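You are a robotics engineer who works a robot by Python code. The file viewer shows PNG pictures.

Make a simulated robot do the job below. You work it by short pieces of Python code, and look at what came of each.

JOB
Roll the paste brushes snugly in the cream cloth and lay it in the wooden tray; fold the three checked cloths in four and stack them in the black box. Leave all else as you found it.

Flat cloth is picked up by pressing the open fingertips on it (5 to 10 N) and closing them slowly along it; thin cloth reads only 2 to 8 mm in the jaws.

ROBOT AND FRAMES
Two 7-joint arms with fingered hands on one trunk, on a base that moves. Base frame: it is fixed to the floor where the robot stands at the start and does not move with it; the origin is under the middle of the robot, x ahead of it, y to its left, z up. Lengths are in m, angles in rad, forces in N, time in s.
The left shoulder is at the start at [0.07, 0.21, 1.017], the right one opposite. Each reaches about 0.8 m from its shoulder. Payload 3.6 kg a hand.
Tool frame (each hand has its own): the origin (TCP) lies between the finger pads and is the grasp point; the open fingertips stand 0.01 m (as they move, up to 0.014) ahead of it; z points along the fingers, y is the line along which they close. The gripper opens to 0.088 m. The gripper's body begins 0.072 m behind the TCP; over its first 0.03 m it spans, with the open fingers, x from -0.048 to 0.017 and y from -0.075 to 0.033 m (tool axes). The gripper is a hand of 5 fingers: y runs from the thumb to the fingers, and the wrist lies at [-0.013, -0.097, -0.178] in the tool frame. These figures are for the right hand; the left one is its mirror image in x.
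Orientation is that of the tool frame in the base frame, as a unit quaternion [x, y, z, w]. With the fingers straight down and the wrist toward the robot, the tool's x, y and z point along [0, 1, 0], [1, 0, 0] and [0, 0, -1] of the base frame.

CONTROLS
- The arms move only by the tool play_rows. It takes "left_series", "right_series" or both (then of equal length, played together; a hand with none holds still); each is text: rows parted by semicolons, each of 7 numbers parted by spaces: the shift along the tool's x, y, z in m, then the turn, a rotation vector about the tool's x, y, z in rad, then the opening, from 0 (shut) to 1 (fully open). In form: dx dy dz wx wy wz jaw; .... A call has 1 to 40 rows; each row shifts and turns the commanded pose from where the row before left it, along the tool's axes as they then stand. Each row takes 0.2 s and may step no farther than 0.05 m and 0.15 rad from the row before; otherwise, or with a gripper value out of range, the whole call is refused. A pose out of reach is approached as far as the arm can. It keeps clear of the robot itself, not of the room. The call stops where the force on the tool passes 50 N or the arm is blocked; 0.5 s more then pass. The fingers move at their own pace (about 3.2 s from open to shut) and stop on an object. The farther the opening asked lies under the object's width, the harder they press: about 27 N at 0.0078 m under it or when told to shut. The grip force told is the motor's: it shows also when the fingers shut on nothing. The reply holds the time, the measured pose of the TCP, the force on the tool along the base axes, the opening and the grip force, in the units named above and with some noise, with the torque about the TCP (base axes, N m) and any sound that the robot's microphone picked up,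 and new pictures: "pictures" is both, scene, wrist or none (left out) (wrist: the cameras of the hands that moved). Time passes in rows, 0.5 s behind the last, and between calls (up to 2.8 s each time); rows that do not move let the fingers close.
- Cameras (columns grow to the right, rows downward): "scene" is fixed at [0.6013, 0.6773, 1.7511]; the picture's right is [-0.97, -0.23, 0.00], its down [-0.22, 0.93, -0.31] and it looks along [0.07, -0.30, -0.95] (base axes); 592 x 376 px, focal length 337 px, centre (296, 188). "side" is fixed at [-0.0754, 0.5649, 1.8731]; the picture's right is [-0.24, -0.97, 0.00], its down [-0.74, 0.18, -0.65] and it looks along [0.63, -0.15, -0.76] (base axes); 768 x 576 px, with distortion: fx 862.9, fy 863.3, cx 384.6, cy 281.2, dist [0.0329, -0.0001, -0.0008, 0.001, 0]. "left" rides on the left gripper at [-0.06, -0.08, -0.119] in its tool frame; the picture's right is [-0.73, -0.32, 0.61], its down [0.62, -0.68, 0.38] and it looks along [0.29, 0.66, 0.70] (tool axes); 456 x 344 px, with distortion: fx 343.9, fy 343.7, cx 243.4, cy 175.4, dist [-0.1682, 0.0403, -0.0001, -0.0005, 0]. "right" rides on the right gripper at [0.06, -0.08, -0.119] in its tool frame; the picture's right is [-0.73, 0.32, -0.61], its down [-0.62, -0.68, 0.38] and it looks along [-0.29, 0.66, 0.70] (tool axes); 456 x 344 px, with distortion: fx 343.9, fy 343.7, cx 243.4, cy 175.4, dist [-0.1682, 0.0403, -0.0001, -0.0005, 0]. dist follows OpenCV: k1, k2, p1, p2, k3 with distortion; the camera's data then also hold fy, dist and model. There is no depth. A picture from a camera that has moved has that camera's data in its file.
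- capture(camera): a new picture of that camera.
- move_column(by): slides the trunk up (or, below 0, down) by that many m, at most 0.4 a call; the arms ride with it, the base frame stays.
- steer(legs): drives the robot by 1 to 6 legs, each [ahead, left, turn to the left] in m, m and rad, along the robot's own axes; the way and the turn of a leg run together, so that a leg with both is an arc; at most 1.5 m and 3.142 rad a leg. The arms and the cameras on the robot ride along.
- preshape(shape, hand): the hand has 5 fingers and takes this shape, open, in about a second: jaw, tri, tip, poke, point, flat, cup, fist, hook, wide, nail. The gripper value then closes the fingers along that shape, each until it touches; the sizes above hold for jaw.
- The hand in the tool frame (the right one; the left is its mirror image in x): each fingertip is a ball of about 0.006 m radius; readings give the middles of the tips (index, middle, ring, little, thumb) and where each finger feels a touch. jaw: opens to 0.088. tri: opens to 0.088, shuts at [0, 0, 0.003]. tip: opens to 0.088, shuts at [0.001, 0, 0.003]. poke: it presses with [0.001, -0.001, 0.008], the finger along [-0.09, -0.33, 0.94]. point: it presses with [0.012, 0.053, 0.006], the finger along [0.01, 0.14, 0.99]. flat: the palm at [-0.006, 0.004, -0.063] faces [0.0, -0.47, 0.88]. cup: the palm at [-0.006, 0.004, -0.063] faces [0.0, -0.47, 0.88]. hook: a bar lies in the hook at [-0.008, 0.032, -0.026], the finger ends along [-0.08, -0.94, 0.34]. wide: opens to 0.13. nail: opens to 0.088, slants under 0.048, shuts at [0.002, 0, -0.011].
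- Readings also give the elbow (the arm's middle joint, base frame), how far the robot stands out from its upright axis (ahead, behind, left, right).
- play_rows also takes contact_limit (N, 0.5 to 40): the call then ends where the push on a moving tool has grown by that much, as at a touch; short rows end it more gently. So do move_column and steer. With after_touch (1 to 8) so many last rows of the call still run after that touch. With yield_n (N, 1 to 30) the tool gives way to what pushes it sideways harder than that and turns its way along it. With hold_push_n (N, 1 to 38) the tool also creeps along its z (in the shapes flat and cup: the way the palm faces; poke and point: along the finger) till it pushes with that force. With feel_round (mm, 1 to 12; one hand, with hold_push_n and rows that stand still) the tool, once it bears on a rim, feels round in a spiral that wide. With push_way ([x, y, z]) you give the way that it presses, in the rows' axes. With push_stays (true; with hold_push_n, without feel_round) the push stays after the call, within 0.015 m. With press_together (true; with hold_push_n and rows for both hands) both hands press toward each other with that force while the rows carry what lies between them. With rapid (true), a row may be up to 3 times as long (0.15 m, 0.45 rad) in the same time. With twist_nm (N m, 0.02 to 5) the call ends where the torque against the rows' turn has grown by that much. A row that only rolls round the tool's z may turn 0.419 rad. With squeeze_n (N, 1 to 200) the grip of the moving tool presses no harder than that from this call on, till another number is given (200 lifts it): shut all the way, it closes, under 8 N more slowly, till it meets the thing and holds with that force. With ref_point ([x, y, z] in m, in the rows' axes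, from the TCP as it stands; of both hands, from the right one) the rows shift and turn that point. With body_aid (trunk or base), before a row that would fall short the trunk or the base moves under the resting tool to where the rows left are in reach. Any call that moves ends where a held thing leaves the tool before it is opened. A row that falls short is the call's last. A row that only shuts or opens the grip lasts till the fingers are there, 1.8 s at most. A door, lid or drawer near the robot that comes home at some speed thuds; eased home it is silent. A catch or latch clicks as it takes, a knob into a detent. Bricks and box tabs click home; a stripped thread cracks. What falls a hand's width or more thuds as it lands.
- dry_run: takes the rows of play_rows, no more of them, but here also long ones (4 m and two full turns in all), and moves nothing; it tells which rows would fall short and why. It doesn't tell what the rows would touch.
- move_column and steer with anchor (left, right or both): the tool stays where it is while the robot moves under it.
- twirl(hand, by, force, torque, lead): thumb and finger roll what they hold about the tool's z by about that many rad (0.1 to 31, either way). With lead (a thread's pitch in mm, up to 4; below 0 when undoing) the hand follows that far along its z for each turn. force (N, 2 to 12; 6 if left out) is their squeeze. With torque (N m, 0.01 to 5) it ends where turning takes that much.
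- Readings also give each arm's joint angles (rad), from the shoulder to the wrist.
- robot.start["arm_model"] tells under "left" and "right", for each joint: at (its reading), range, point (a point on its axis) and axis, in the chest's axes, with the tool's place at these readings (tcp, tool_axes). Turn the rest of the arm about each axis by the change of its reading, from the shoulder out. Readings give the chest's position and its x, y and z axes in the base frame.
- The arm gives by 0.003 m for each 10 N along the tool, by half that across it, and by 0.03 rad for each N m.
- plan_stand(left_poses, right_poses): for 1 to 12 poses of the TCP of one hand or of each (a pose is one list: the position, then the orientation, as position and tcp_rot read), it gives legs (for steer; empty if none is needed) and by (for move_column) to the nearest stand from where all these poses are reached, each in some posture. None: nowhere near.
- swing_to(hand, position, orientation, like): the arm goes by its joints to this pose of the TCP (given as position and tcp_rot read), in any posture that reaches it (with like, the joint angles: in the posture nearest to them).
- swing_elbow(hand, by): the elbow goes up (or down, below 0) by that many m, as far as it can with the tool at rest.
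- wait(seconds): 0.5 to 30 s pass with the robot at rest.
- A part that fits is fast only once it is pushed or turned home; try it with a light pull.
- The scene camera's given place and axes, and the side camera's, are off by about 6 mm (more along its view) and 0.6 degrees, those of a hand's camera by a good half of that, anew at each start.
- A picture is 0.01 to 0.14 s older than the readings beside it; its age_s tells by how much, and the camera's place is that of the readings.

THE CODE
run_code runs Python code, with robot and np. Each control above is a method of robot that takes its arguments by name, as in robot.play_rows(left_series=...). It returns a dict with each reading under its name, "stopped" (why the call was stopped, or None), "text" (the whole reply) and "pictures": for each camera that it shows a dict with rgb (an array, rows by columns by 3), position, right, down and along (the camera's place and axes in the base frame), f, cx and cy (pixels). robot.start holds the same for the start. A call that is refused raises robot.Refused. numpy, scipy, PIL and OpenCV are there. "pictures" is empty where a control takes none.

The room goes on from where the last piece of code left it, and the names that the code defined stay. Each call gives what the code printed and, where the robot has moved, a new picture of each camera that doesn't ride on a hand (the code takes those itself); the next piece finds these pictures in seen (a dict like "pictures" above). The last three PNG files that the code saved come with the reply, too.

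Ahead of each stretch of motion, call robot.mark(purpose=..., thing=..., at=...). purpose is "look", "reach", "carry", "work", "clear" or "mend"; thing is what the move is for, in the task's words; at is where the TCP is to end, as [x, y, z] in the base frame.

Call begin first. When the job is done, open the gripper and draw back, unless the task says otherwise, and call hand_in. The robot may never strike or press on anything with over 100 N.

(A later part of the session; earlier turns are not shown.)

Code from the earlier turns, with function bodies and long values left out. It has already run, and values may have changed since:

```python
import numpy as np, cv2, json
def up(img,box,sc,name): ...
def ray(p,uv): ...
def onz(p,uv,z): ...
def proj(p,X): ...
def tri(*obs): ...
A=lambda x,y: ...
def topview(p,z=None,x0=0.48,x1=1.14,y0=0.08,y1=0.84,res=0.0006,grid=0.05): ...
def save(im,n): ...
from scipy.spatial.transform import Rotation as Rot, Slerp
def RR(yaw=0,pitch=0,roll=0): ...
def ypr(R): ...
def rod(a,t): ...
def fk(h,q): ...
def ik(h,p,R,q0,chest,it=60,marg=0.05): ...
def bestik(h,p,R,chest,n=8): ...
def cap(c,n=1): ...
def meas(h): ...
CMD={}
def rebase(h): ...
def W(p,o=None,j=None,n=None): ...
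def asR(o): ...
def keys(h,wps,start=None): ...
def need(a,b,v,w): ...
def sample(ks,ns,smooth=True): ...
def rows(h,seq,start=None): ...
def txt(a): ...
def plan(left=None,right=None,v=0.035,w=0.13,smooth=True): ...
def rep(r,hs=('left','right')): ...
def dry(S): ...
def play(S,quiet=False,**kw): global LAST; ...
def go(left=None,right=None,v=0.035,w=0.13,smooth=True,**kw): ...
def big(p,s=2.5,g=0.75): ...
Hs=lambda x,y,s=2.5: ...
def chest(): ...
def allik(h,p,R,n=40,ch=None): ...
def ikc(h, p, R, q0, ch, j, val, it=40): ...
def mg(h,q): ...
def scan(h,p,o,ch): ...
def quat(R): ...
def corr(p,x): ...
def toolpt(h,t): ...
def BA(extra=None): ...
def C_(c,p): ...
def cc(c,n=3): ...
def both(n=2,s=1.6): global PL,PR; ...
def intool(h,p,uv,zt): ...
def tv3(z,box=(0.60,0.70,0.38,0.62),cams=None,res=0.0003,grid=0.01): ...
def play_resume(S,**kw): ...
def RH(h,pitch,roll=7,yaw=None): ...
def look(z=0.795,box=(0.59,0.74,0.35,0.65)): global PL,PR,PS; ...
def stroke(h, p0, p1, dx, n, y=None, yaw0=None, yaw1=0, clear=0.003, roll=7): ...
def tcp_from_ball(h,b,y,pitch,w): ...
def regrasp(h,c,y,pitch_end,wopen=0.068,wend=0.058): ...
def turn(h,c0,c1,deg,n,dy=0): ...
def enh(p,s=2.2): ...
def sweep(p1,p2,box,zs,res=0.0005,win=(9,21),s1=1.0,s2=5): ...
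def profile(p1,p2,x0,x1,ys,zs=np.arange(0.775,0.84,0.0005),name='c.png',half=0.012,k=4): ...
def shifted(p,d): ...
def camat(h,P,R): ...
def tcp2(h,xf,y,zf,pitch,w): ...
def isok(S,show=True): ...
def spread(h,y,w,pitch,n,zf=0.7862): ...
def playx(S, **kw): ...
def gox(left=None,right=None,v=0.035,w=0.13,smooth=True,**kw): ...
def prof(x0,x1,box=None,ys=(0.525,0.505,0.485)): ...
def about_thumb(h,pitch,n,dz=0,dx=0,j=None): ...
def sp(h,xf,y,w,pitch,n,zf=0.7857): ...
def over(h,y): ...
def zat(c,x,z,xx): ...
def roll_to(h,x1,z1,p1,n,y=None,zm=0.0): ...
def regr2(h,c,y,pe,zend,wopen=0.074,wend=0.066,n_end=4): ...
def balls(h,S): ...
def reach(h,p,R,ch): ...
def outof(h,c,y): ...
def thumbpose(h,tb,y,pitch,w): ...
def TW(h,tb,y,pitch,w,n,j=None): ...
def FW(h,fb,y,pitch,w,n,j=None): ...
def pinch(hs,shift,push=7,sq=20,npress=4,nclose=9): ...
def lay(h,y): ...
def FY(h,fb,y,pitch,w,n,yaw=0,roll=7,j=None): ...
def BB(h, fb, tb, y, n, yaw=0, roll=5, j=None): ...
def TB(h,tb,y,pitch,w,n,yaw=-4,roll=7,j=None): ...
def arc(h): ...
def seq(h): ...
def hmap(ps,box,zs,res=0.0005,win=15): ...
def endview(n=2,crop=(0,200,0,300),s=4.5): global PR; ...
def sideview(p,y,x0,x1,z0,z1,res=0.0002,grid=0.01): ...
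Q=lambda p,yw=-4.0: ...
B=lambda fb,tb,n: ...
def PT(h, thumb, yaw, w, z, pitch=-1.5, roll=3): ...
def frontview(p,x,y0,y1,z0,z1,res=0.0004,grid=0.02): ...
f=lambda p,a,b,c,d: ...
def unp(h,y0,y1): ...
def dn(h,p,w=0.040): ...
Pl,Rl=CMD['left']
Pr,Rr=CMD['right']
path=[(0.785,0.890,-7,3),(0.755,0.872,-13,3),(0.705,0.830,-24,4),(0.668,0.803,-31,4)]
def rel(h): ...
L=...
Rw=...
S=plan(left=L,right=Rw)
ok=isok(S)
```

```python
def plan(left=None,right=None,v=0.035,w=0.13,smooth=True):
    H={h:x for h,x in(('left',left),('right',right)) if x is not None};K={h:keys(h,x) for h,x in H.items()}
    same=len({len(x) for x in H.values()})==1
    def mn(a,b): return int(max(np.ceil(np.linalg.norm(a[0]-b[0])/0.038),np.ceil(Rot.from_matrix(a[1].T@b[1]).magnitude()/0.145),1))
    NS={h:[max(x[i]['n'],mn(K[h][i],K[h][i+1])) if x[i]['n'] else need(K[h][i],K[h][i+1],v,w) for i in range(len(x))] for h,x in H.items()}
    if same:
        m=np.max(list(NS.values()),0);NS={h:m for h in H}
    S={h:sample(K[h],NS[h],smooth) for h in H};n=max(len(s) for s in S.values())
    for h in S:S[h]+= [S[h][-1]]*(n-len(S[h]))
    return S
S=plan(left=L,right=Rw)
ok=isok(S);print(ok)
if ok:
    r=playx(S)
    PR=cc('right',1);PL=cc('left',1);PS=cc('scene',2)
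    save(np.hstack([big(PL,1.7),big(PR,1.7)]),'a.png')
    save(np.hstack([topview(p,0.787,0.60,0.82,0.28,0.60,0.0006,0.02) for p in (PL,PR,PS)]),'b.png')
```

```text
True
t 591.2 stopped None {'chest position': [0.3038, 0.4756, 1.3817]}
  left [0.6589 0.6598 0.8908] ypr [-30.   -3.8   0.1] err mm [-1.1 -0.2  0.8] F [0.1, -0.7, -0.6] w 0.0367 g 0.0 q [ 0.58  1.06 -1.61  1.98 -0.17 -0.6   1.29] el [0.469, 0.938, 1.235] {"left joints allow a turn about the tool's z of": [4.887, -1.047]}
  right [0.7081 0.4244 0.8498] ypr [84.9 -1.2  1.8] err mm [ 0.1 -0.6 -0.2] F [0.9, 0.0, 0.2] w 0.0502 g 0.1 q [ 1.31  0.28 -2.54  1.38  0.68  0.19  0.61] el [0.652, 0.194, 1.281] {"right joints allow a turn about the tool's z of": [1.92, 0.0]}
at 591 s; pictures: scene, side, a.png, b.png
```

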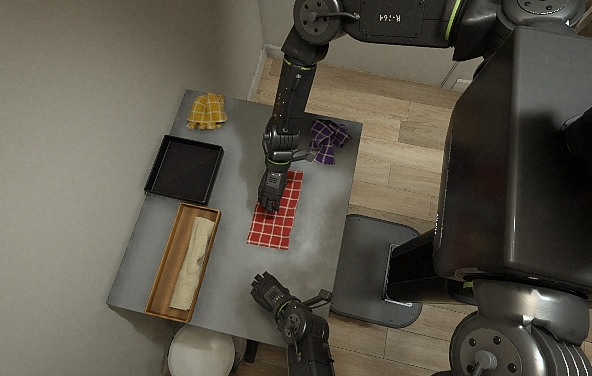

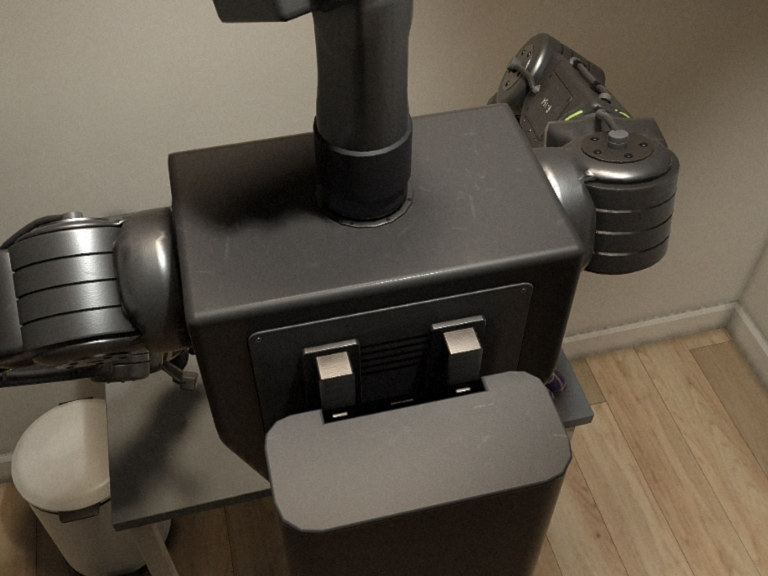

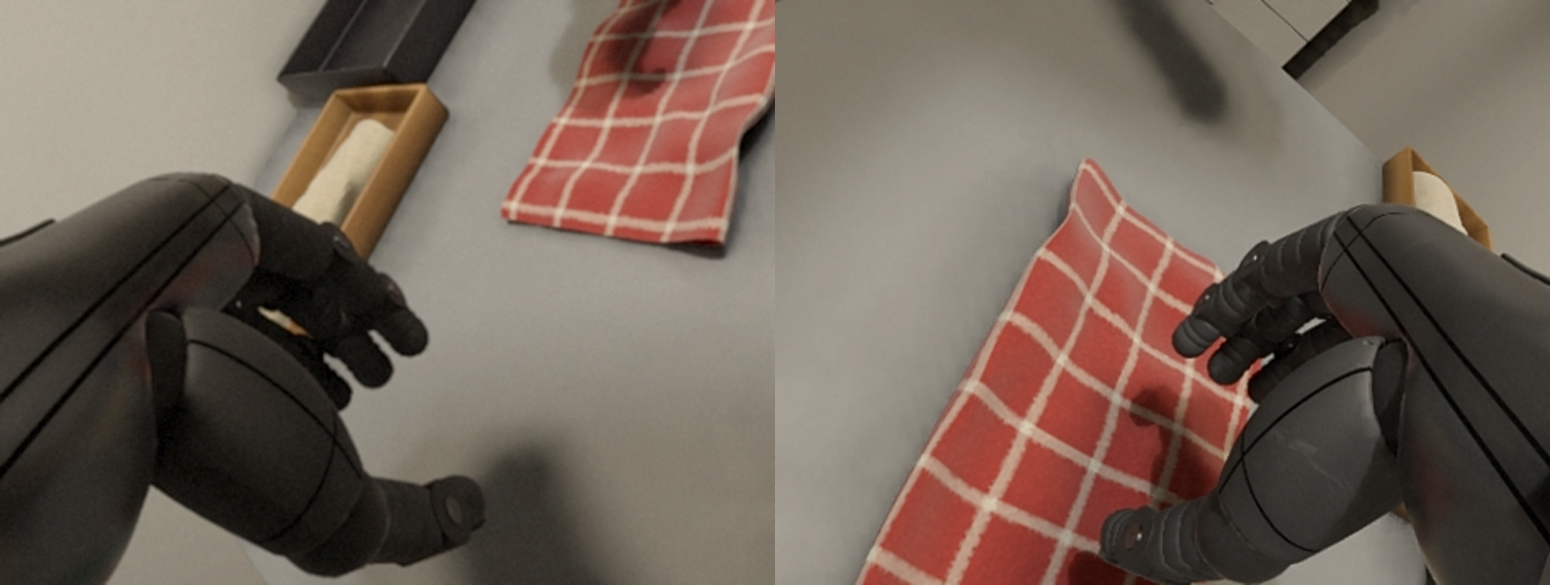

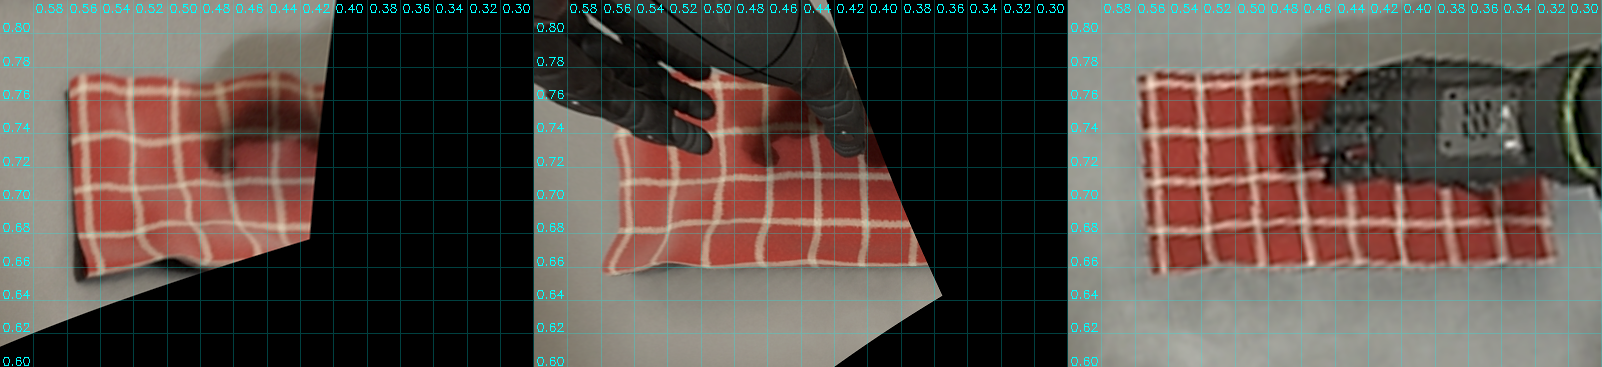

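```python
robot.mark(purpose='reach',thing='red checked cloth, middle of the strip',at=[0.716,0.4375,0.792])
S=plan(right=[W((0.715,0.436,0.820),RH('right',-1.5,2,91),0.048/0.088,3),W((0.716,0.4375,0.7935),RH('right',-1.5,2,91.5),0.048/0.088,3)])
ok=isok(S);print(ok)
if ok:
    r=play(S)
    PR0=cc('right',1)
    r=pinch(['right'],{'right':0},push=8,sq=16,npress=4,nclose=11)
    PR=cc('right',1);PL=cc('left',1);PS=cc('scene',2)
    save(np.hstack([big(PR0,1.2),big(PR,1.2),big(PL,1.2)]),'a.png')
    save(np.hstack([topview(p,0.787,0.60,0.82,0.28,0.60,0.0006,0.02) for p in (PL,PR,PS)]),'b.png')
```

```text
True
t 593.2 stopped None {'chest position': [0.304, 0.4762, 1.3811]}
  right [0.7163 0.438  0.7929] ypr [91.4 -1.6  1.7] err mm [ 0.3  0.5 -0.6] F [1.1, 0.3, 0.4] w 0.0487 g 0.1 q [ 1.11  0.15 -2.51  0.98  0.3   0.39  0.89] el [0.632, 0.234, 1.223] {"right joints allow a turn about the tool's z of": [2.443, -0.698]}
t 599.2 stopped None {'chest position': [0.3029, 0.4763, 1.3811]}
  right [0.7157 0.4392 0.7893] ypr [91.4 -1.5  1.8] err mm [0. 0. 0.] F [1.3, -0.2, 9.4] w 0.0088 g 16.0 q [ 1.09  0.14 -2.51  0.95  0.3   0.4   0.9 ] el [0.63, 0.237, 1.219] {'right_mean force': [1.12, 0.44, 7.12], "right joints allow a turn about the tool's z of": [2.443, -0.524]}
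at 599 s; pictures: scene, side, a.png, b.png
```

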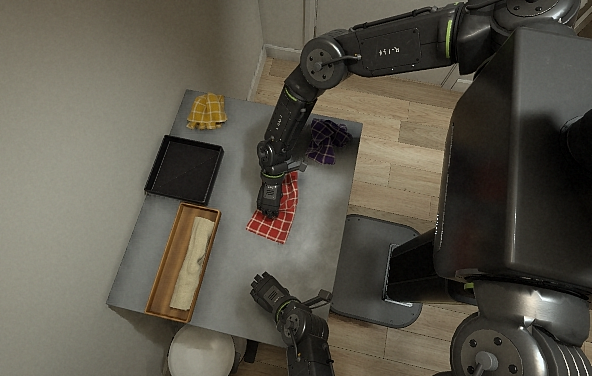

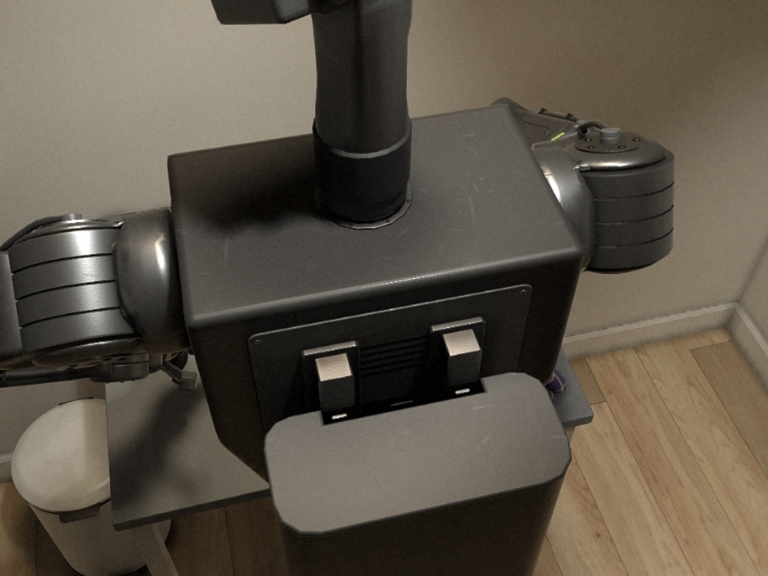

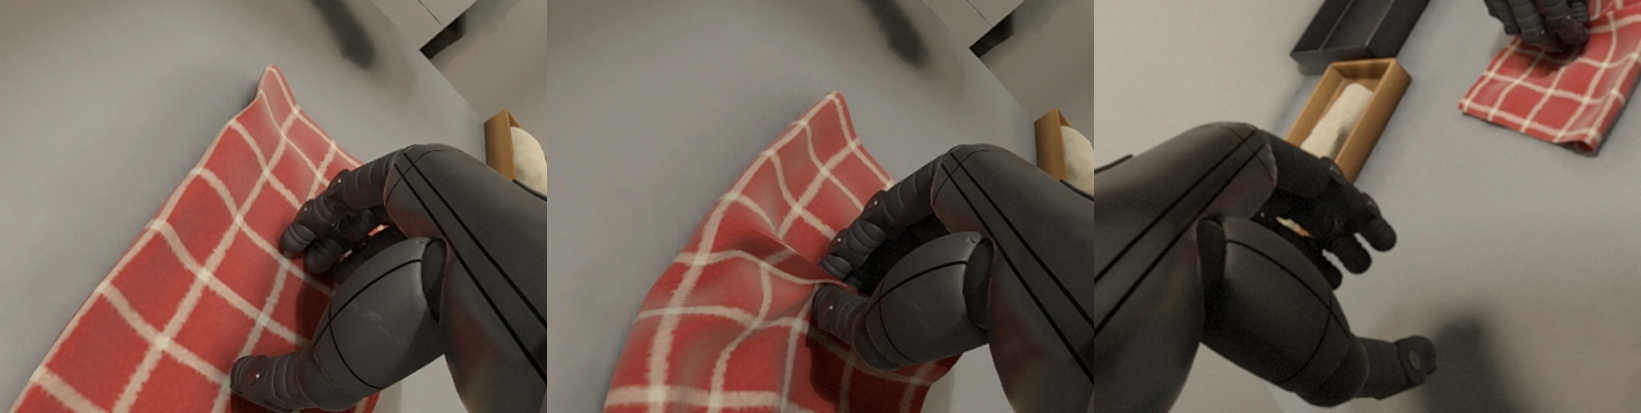

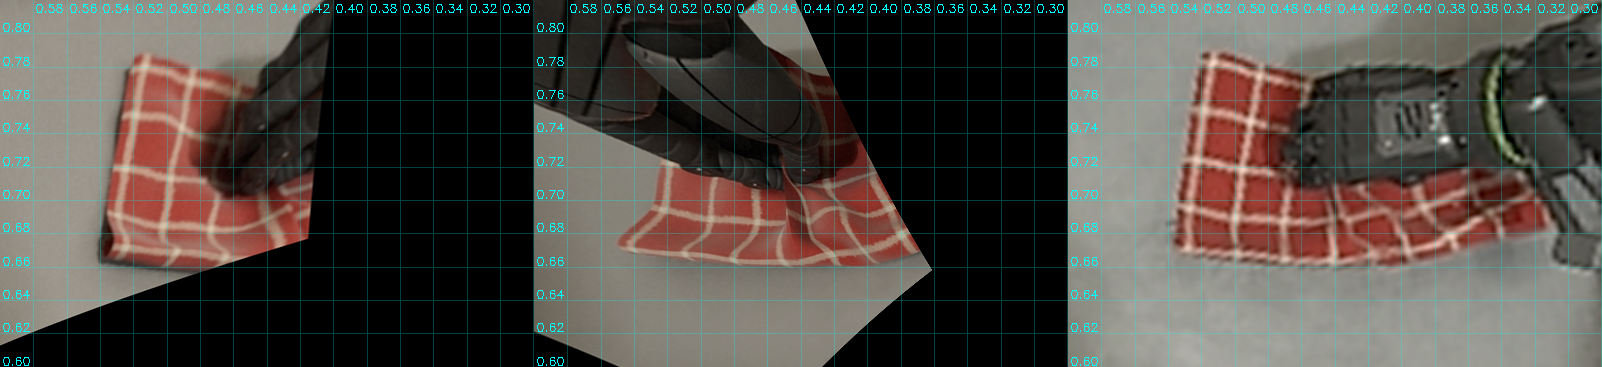

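```python
robot.mark(purpose='work',thing='red checked cloth: second fold',at=[0.80,0.42,0.95])
P,R=CMD['right']
S=plan(right=[W(P+[0,0,0.03],R,0,3),W((0.722,0.437,0.900),RR(80,-2,1),0,4),W((0.76,0.430,0.945),RR(42,-3,0),0,5),W((0.815,0.415,0.955),RR(2,-5,0),0,5)])
ok=isok(S);print(ok)
if ok:
    r=play(S)
    PR=cc('right',1);PL=cc('left',2);PS=cc('scene',2)
    save(np.hstack([big(PL,1.7),big(PR,1.7)]),'a.png');save(big(PS,4)[450:1050,550:1250],'b.png')
```

```text
True
t 603.4 stopped None {'chest position': [0.3038, 0.4758, 1.3811]}
  right [0.8144 0.4146 0.9519] ypr [ 2.4 -4.8 -0. ] err mm [-0.6 -0.4 -3.1] F [0.4, -0.6, -0.2] w 0.0065 g 15.6 q [ 1.09  0.49 -1.81  1.69  0.26 -1.12  1.64] el [0.617, 0.144, 1.243] {"right joints allow a turn about the tool's z of": [1.92, -1.222]}
at 604 s; pictures: scene, side, a.png, b.png
```

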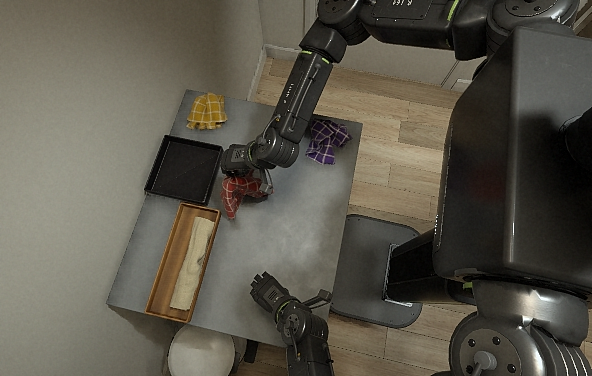

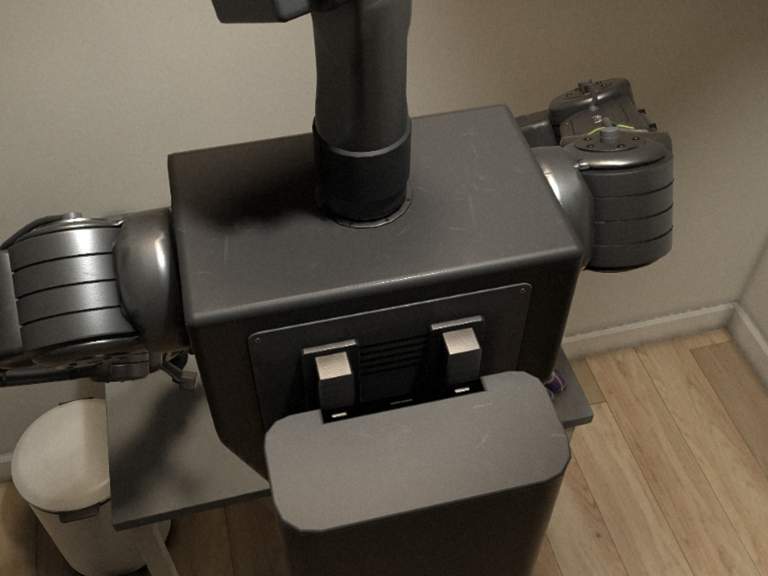

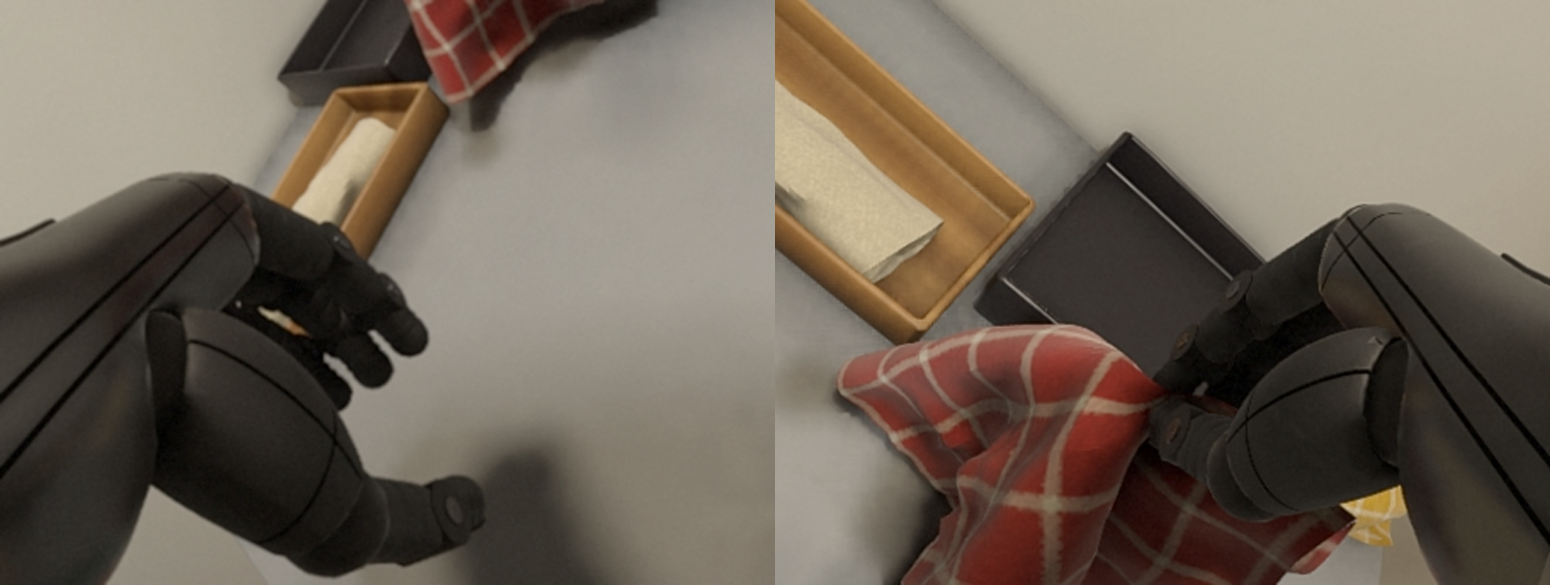

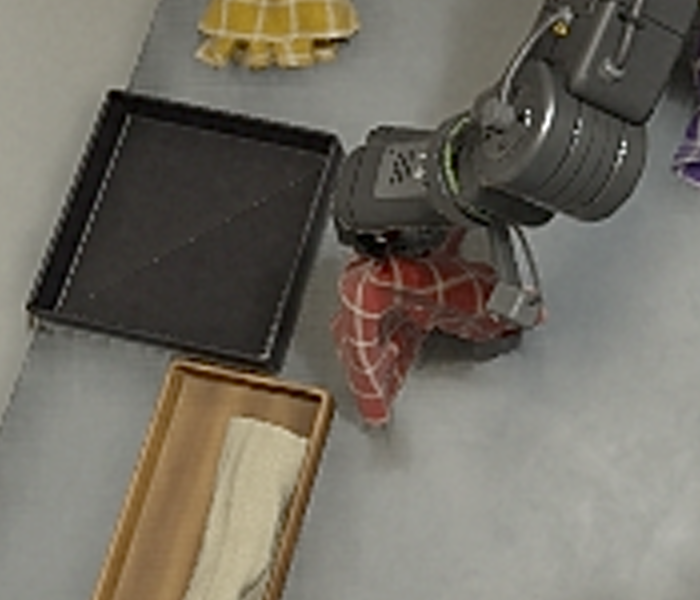

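```python
print(tri((PR,(38,226)),(PS,(230.5,217.5)),(PL,(268,59))))
print(tri((PS,(273.8,191.3)),(PL,(355,1))))
PS=cc('scene',4)
save(np.hstack([topview(PS,0.86,0.68,0.90,0.30,0.54,0.0004,0.02),topview(PR,0.86,0.68,0.90,0.30,0.54,0.0004,0.02)]),'b.png')
save(cv2.resize(np.clip(255*(PR['rgb'][160:344,20:380]/255.)**0.55,0,255).astype('u1'),None,fx=4,fy=4,interpolation=cv2.INTER_CUBIC),'a.png')
```

```text
(array([0.8322, 0.4988, 0.8057]), np.float64(0.004476902790033389))
(array([0.7471, 0.4132, 0.8088]), np.float64(0.021437853179508696))
at 604 s; pictures: b.png, a.png
```

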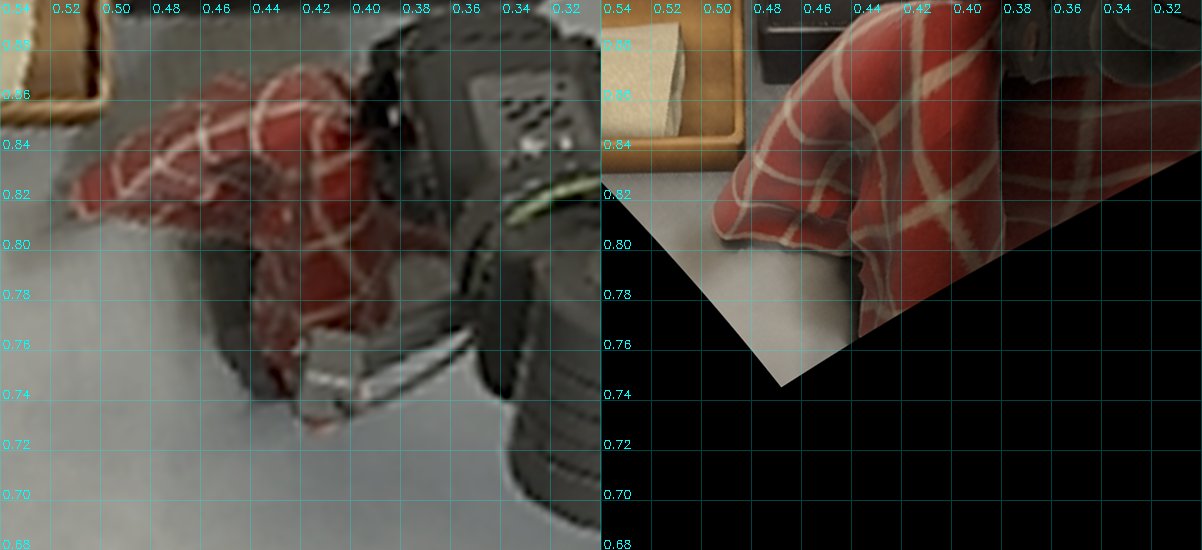

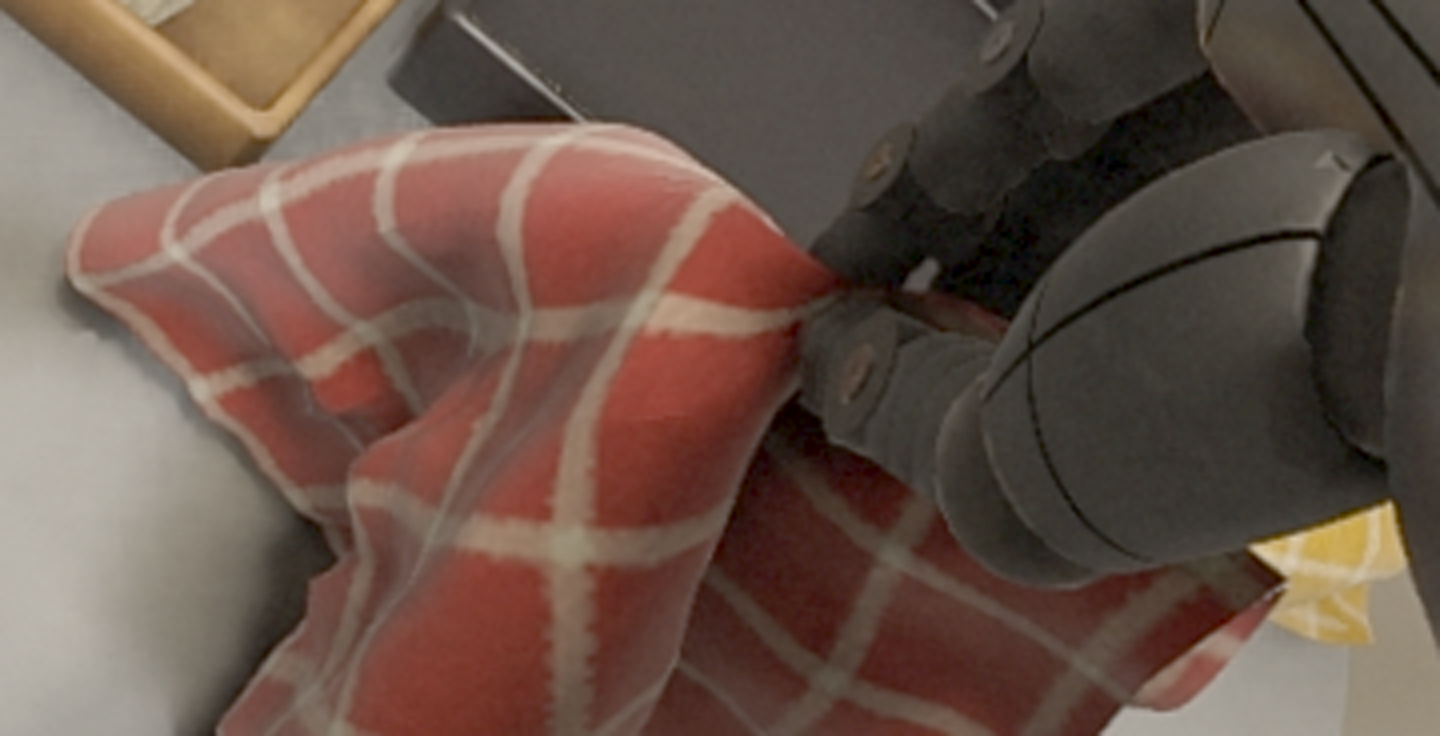

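```python
rebase('right')
robot.mark(purpose='mend',thing='red checked cloth: lay it out again',at=[0.775,0.45,0.805])
S=plan(right=[W((0.73,0.435,0.985),RR(40,-3,0),0,5),W((0.635,0.45,0.982),RR(78,-2,0),0,6),W((0.645,0.45,0.945),RR(80,-2,-2),0,3),W((0.705,0.45,0.875),RR(80,-2,-6),0,4),W((0.780,0.45,0.808),RR(78,-2,-10),0,5)])
ok=isok(S);print(ok)
if ok:
    r=play(S)
    PR=cc('right',1);PL=cc('left',2);PS=cc('scene',2)
    save(np.hstack([big(PL,1.7),big(PR,1.7)]),'a.png')
    save(np.hstack([topview(p,0.787,0.52,0.84,0.28,0.62,0.00065,0.02) for p in (PL,PR,PS)]),'b.png')
```

```text
True
t 609.1 stopped None {'chest position': [0.3039, 0.4762, 1.3806]}
  right [0.7803 0.45   0.8083] ypr [77.7 -2.  -9.9] err mm [0.3 0.  0.3] F [1.0, -0.9, 0.5] w 0.0065 g 16.4 q [ 1.05  0.23 -2.24  1.03  0.34  0.07  0.74] el [0.6239, 0.214, 1.215] {"right joints allow a turn about the tool's z of": [1.92, -0.873]}
at 609 s; pictures: scene, side, a.png, b.png
```

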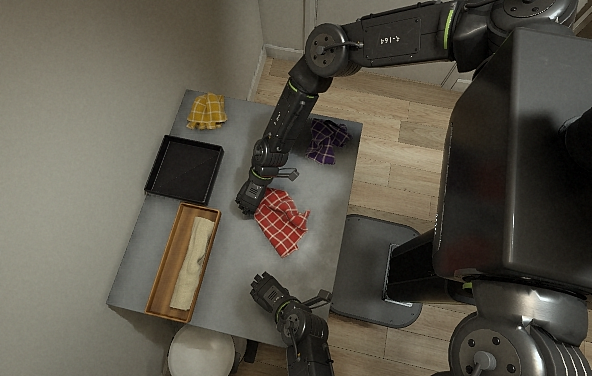

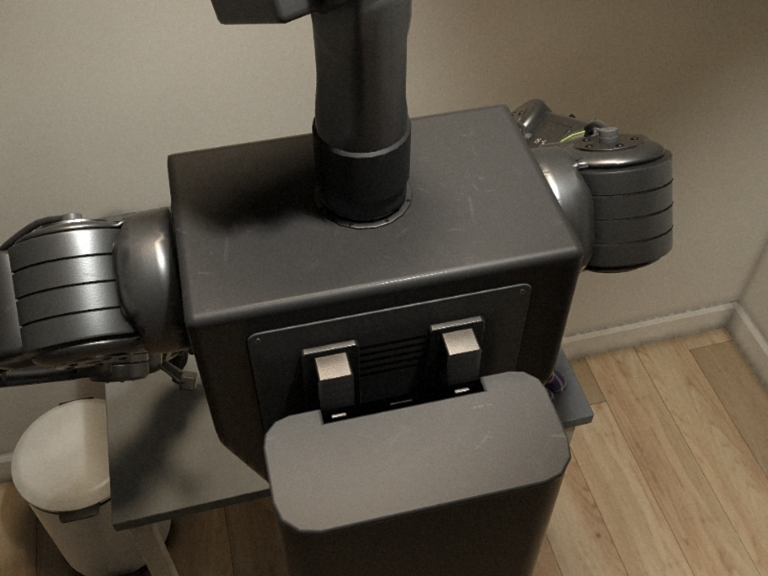

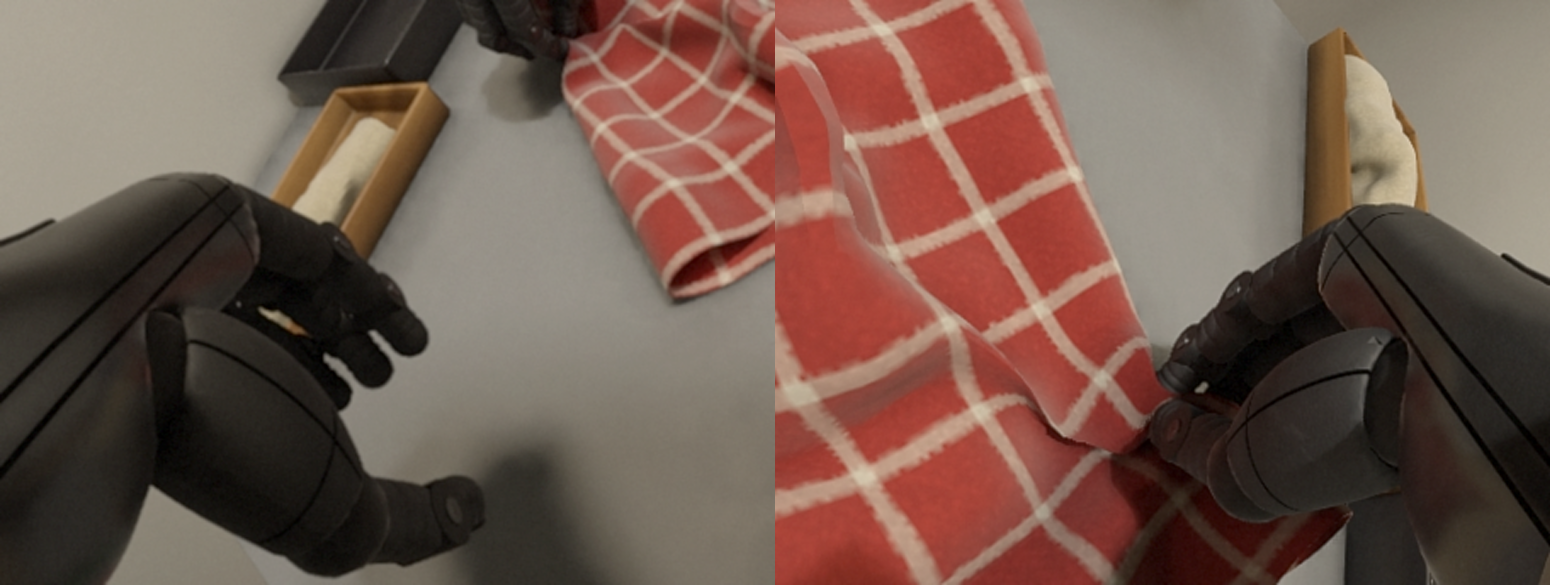

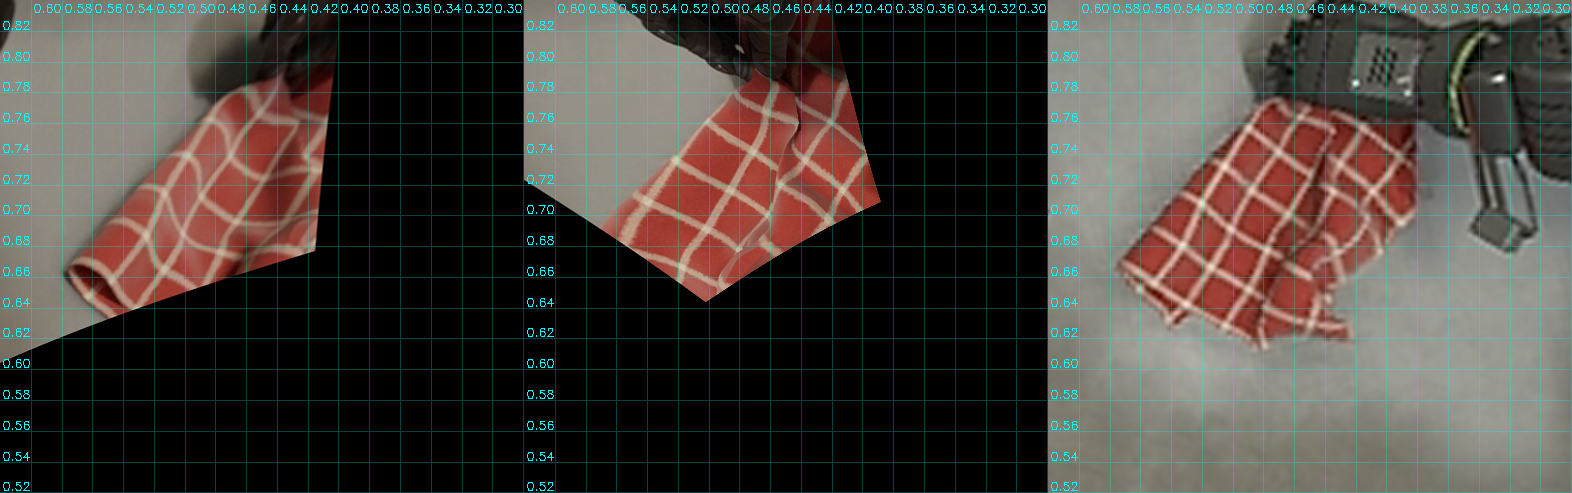

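```python
robot.mark(purpose='mend',thing='red checked cloth, two corners',at=[0.585,0.40,0.86])
P,R=CMD['right']
Rw=[W(P+[0,0,-0.008],R,0.020/0.088,3),W(P+[0,0,0.02],R,0.034/0.088,3),W((0.69,0.41,0.875),RR(40,-3,0),0.034/0.088,5),W((0.590,0.395,0.865),RR(5,-3,2),0.034/0.088,5)]
Pl,Rl=CMD['left']
L=[W(Pl,Rl,None,3),W((0.64,0.645,0.888),RR(-28,-4,0),0.034/0.088,3),W((0.61,0.62,0.878),RR(-22,-4,-1),0.034/0.088,5),W((0.585,0.595,0.865),RR(-18,-4,-2),0.034/0.088,5)]
S=plan(left=L,right=Rw)
ok=isok(S);print(ok)
if ok:
    r=playx(S)
    PR=cc('right',2);PL=cc('left',2);PS=cc('scene',2)
    save(np.hstack([big(PL,1.7),big(PR,1.7)]),'a.png')
    save(np.hstack([topview(p,0.787,0.56,0.86,0.32,0.62,0.0006,0.02) for p in (PL,PR,PS)]),'b.png')
```

```text
True
t 613.3 stopped None {'chest position': [0.3025, 0.4754, 1.3806]}
  left [0.585  0.5946 0.8657] ypr [-17.9  -3.6  -1.9] err mm [ 0.  -0.4  0.7] F [0.5, 0.2, -0.2] w 0.0357 g 0.2 q [ 0.3   0.87 -1.55  2.03 -0.43 -0.96  1.51] el [0.439, 0.901, 1.171] {"left joints allow a turn about the tool's z of": [1.571, -1.396]}
  right [0.5906 0.3951 0.8654] ypr [ 5.  -2.9  1.9] err mm [0.6 0.1 0.4] F [1.2, -0.2, -0.1] w 0.0325 g 0.2 q [ 0.32  0.68 -1.57  1.98 -0.39 -1.24  1.62] el [0.45, 0.094, 1.137] {"right joints allow a turn about the tool's z of": [1.047, -1.92]}
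at 613 s; pictures: scene, side, a.png, b.png
```

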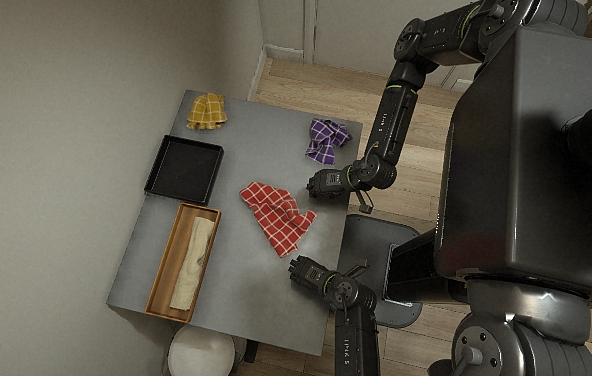

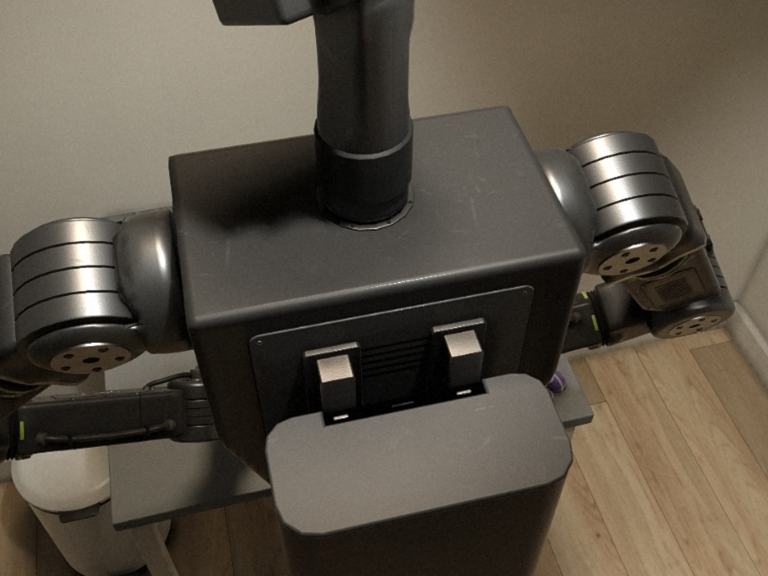

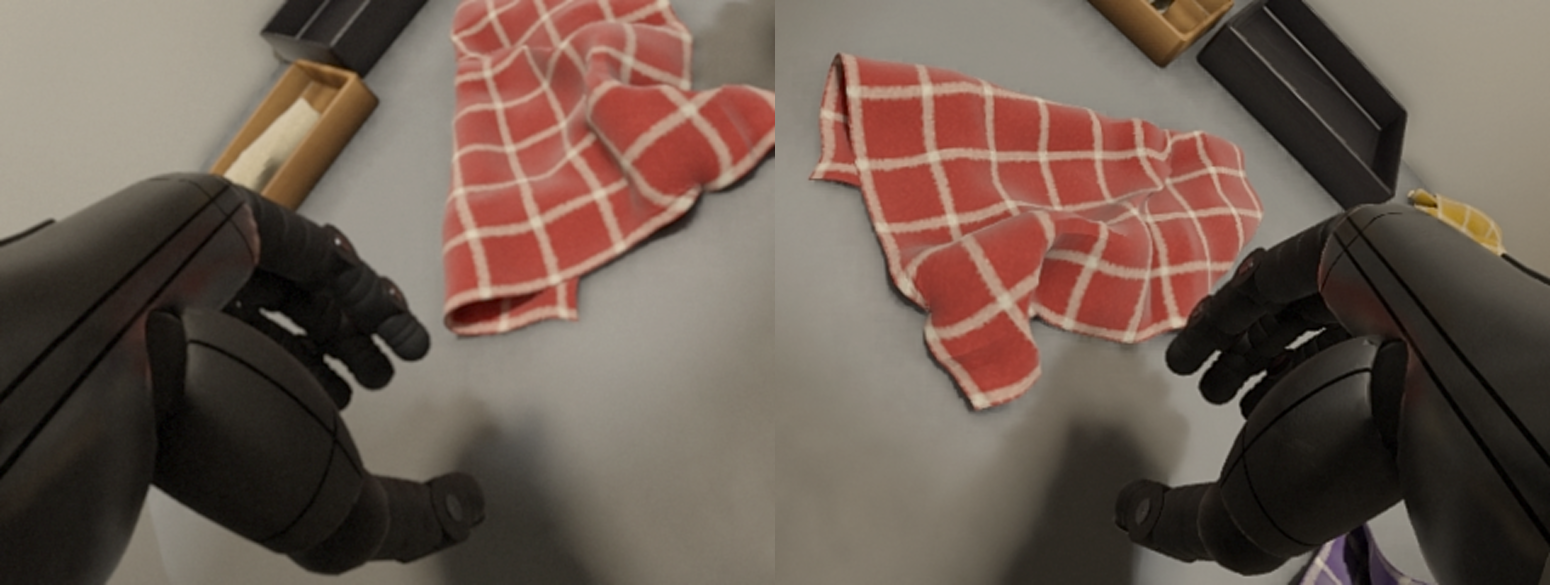

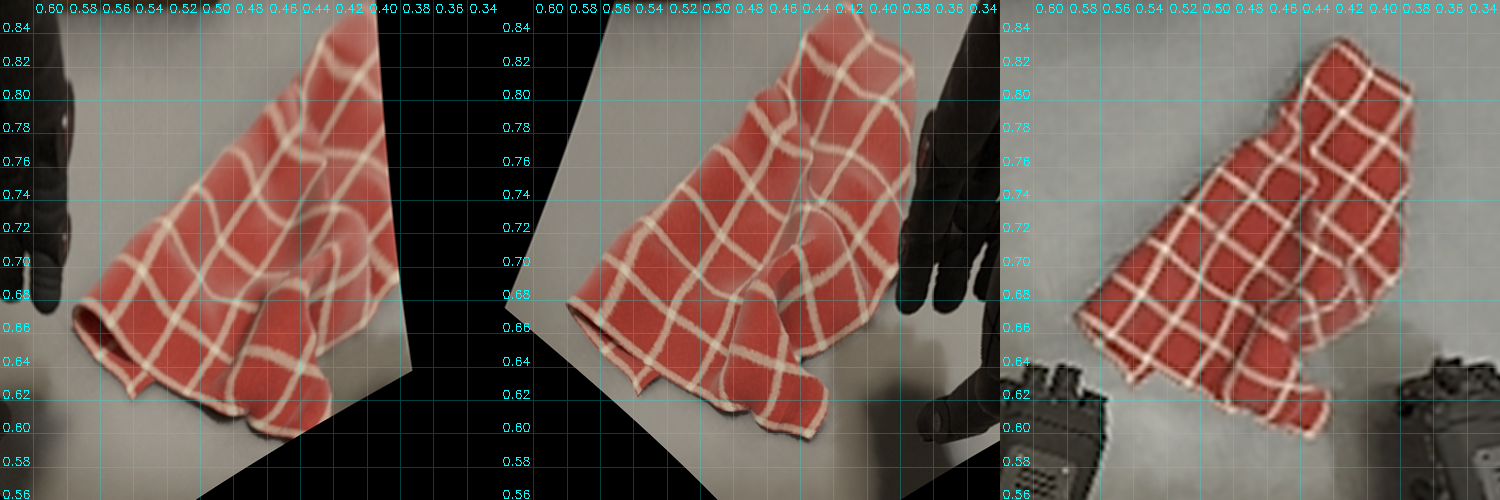

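```python
robot.mark(purpose='mend',thing='red checked cloth, right corner',at=[0.626,0.454,0.791])
tr=(0.607,0.450)
S=plan(right=[W(*PT('right',(0.600,0.440),8,0.028,0.830),3),W(*PT('right',tr,8,0.028,0.808),2),W(*PT('right',tr,8,0.028,0.7935),2)],
       left=[W((0.590,0.63,0.875),RR(-22,-4,-2),None,3),W((0.595,0.66,0.88),RR(-26,-4,-2),None,2),W((0.60,0.68,0.885),RR(-30,-4,-2),None,2)])
ok=isok(S);print(ok)
if ok:
    r=play(S)
    PR0=cc('right',1)
    r=pinch(['right'],{'right':-0.005},push=6,sq=14,npress=4,nclose=7)
    PR=cc('right',1)
    save(np.hstack([big(PR0,1.7),big(PR,1.7)]),'a.png')
```

```text
True
t 616.0 stopped None {'chest position': [0.3026, 0.4763, 1.3813]}
  left [0.599  0.6794 0.8855] ypr [-29.6  -3.6  -2. ] err mm [-1.  -0.6  0.5] F [0.1, -0.1, -0.4] w 0.0357 g 0.0 q [ 0.41  1.17 -1.57  2.05 -0.4  -0.56  1.45] el [0.432, 0.956, 1.247] {"left joints allow a turn about the tool's z of": [4.363, -1.047]}
  right [0.6276 0.4536 0.7933] ypr [ 7.7 -1.6  3.1] err mm [ 0.4  0.9 -0.2] F [0.7, -0.3, 0.7] w 0.0288 g 0.0 q [ 0.36  0.42 -1.56  1.55 -0.35 -1.02  1.63] el [0.472, 0.167, 1.108] {"right joints allow a turn about the tool's z of": [1.047, -5.934]}
t 620.0 stopped None {'chest position': [0.3022, 0.4763, 1.3814]}
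  right [0.6247 0.4532 0.7892] ypr [ 7.9 -1.7  2.9] err mm [0. 0. 0.] F [2.3, -0.7, 6.6] w 0.0092 g 14.1 q [ 0.35  0.41 -1.56  1.53 -0.37 -1.01  1.64] el [0.469, 0.168, 1.106] {"right joints allow a turn about the tool's z of": [1.047, -5.934]}
at 620 s; pictures: scene, side, a.png
```

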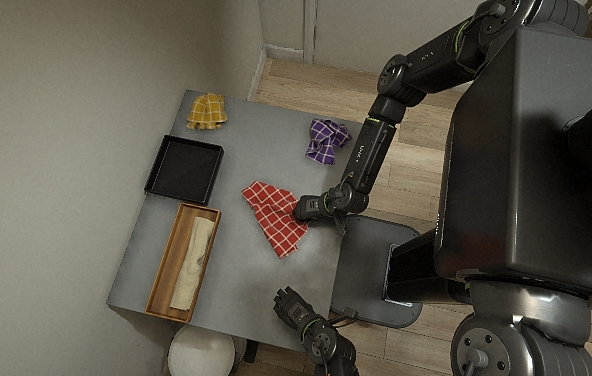

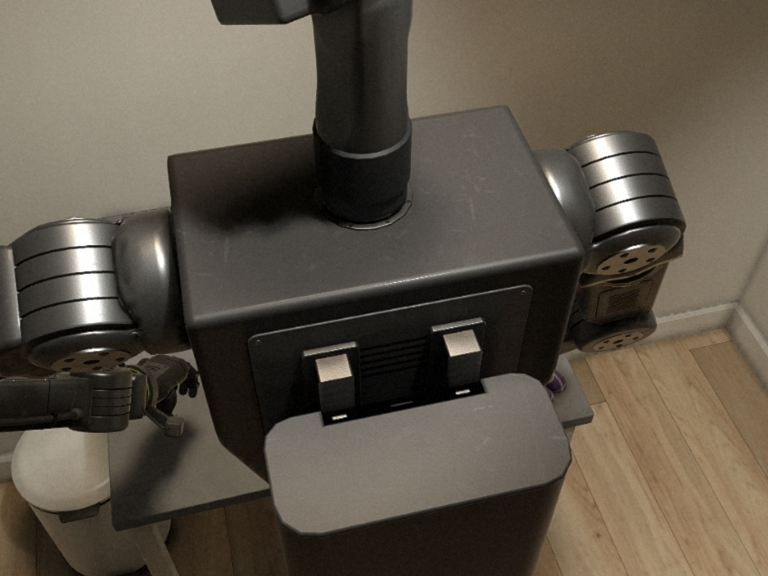

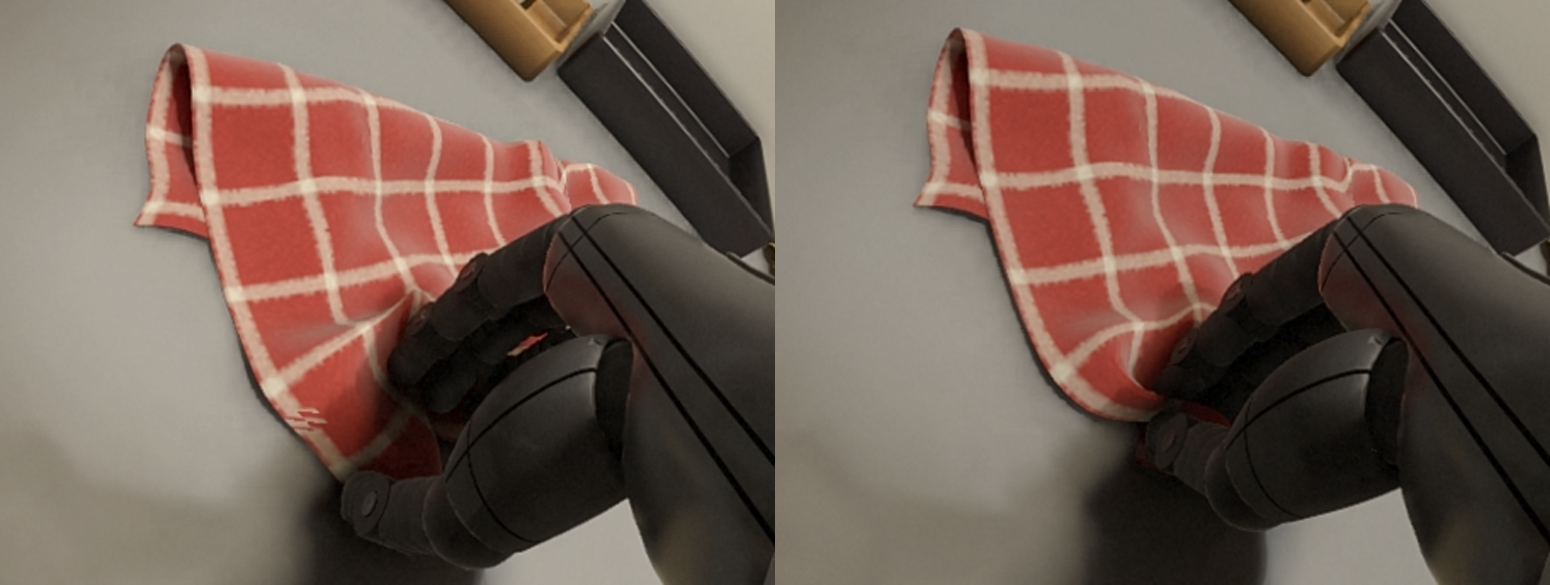

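```python
robot.mark(purpose='mend',thing='red checked cloth: shake out the tucked corner',at=[0.665,0.51,1.015])
P,R=CMD['right']
S=plan(right=[W(P+[0,0.003,0.03],R,0,3),W((0.645,0.485,0.92),RR(4,-1,2),0,4),W((0.668,0.515,1.015),RR(0,0,0),0,5)])
ok=isok(S);print(ok)
if ok:
    r=play(S)
    PR=cc('right',1);PL=cc('left',2);PS=cc('scene',2)
    save(np.hstack([big(PL,1.7),big(PR,1.7)]),'a.png');save(big(PS,4)[550:1150,800:1500],'b.png')
```

```text
True
t 624.3 stopped None {'chest position': [0.3035, 0.4771, 1.3792]}
  right [0.6667 0.5153 1.0129] ypr [ 0.2  0.3 -0.2] err mm [-1.3  0.3 -2.1] F [1.2, -0.3, -0.8] w 0.008 g 14.1 q [ 1.58 -0.01 -2.25  2.05  0.7  -1.4   2.36] el [0.676, 0.29, 1.363] {"right joints allow a turn about the tool's z of": [0.873, -5.411]}
at 625 s; pictures: scene, side, a.png, b.png
```

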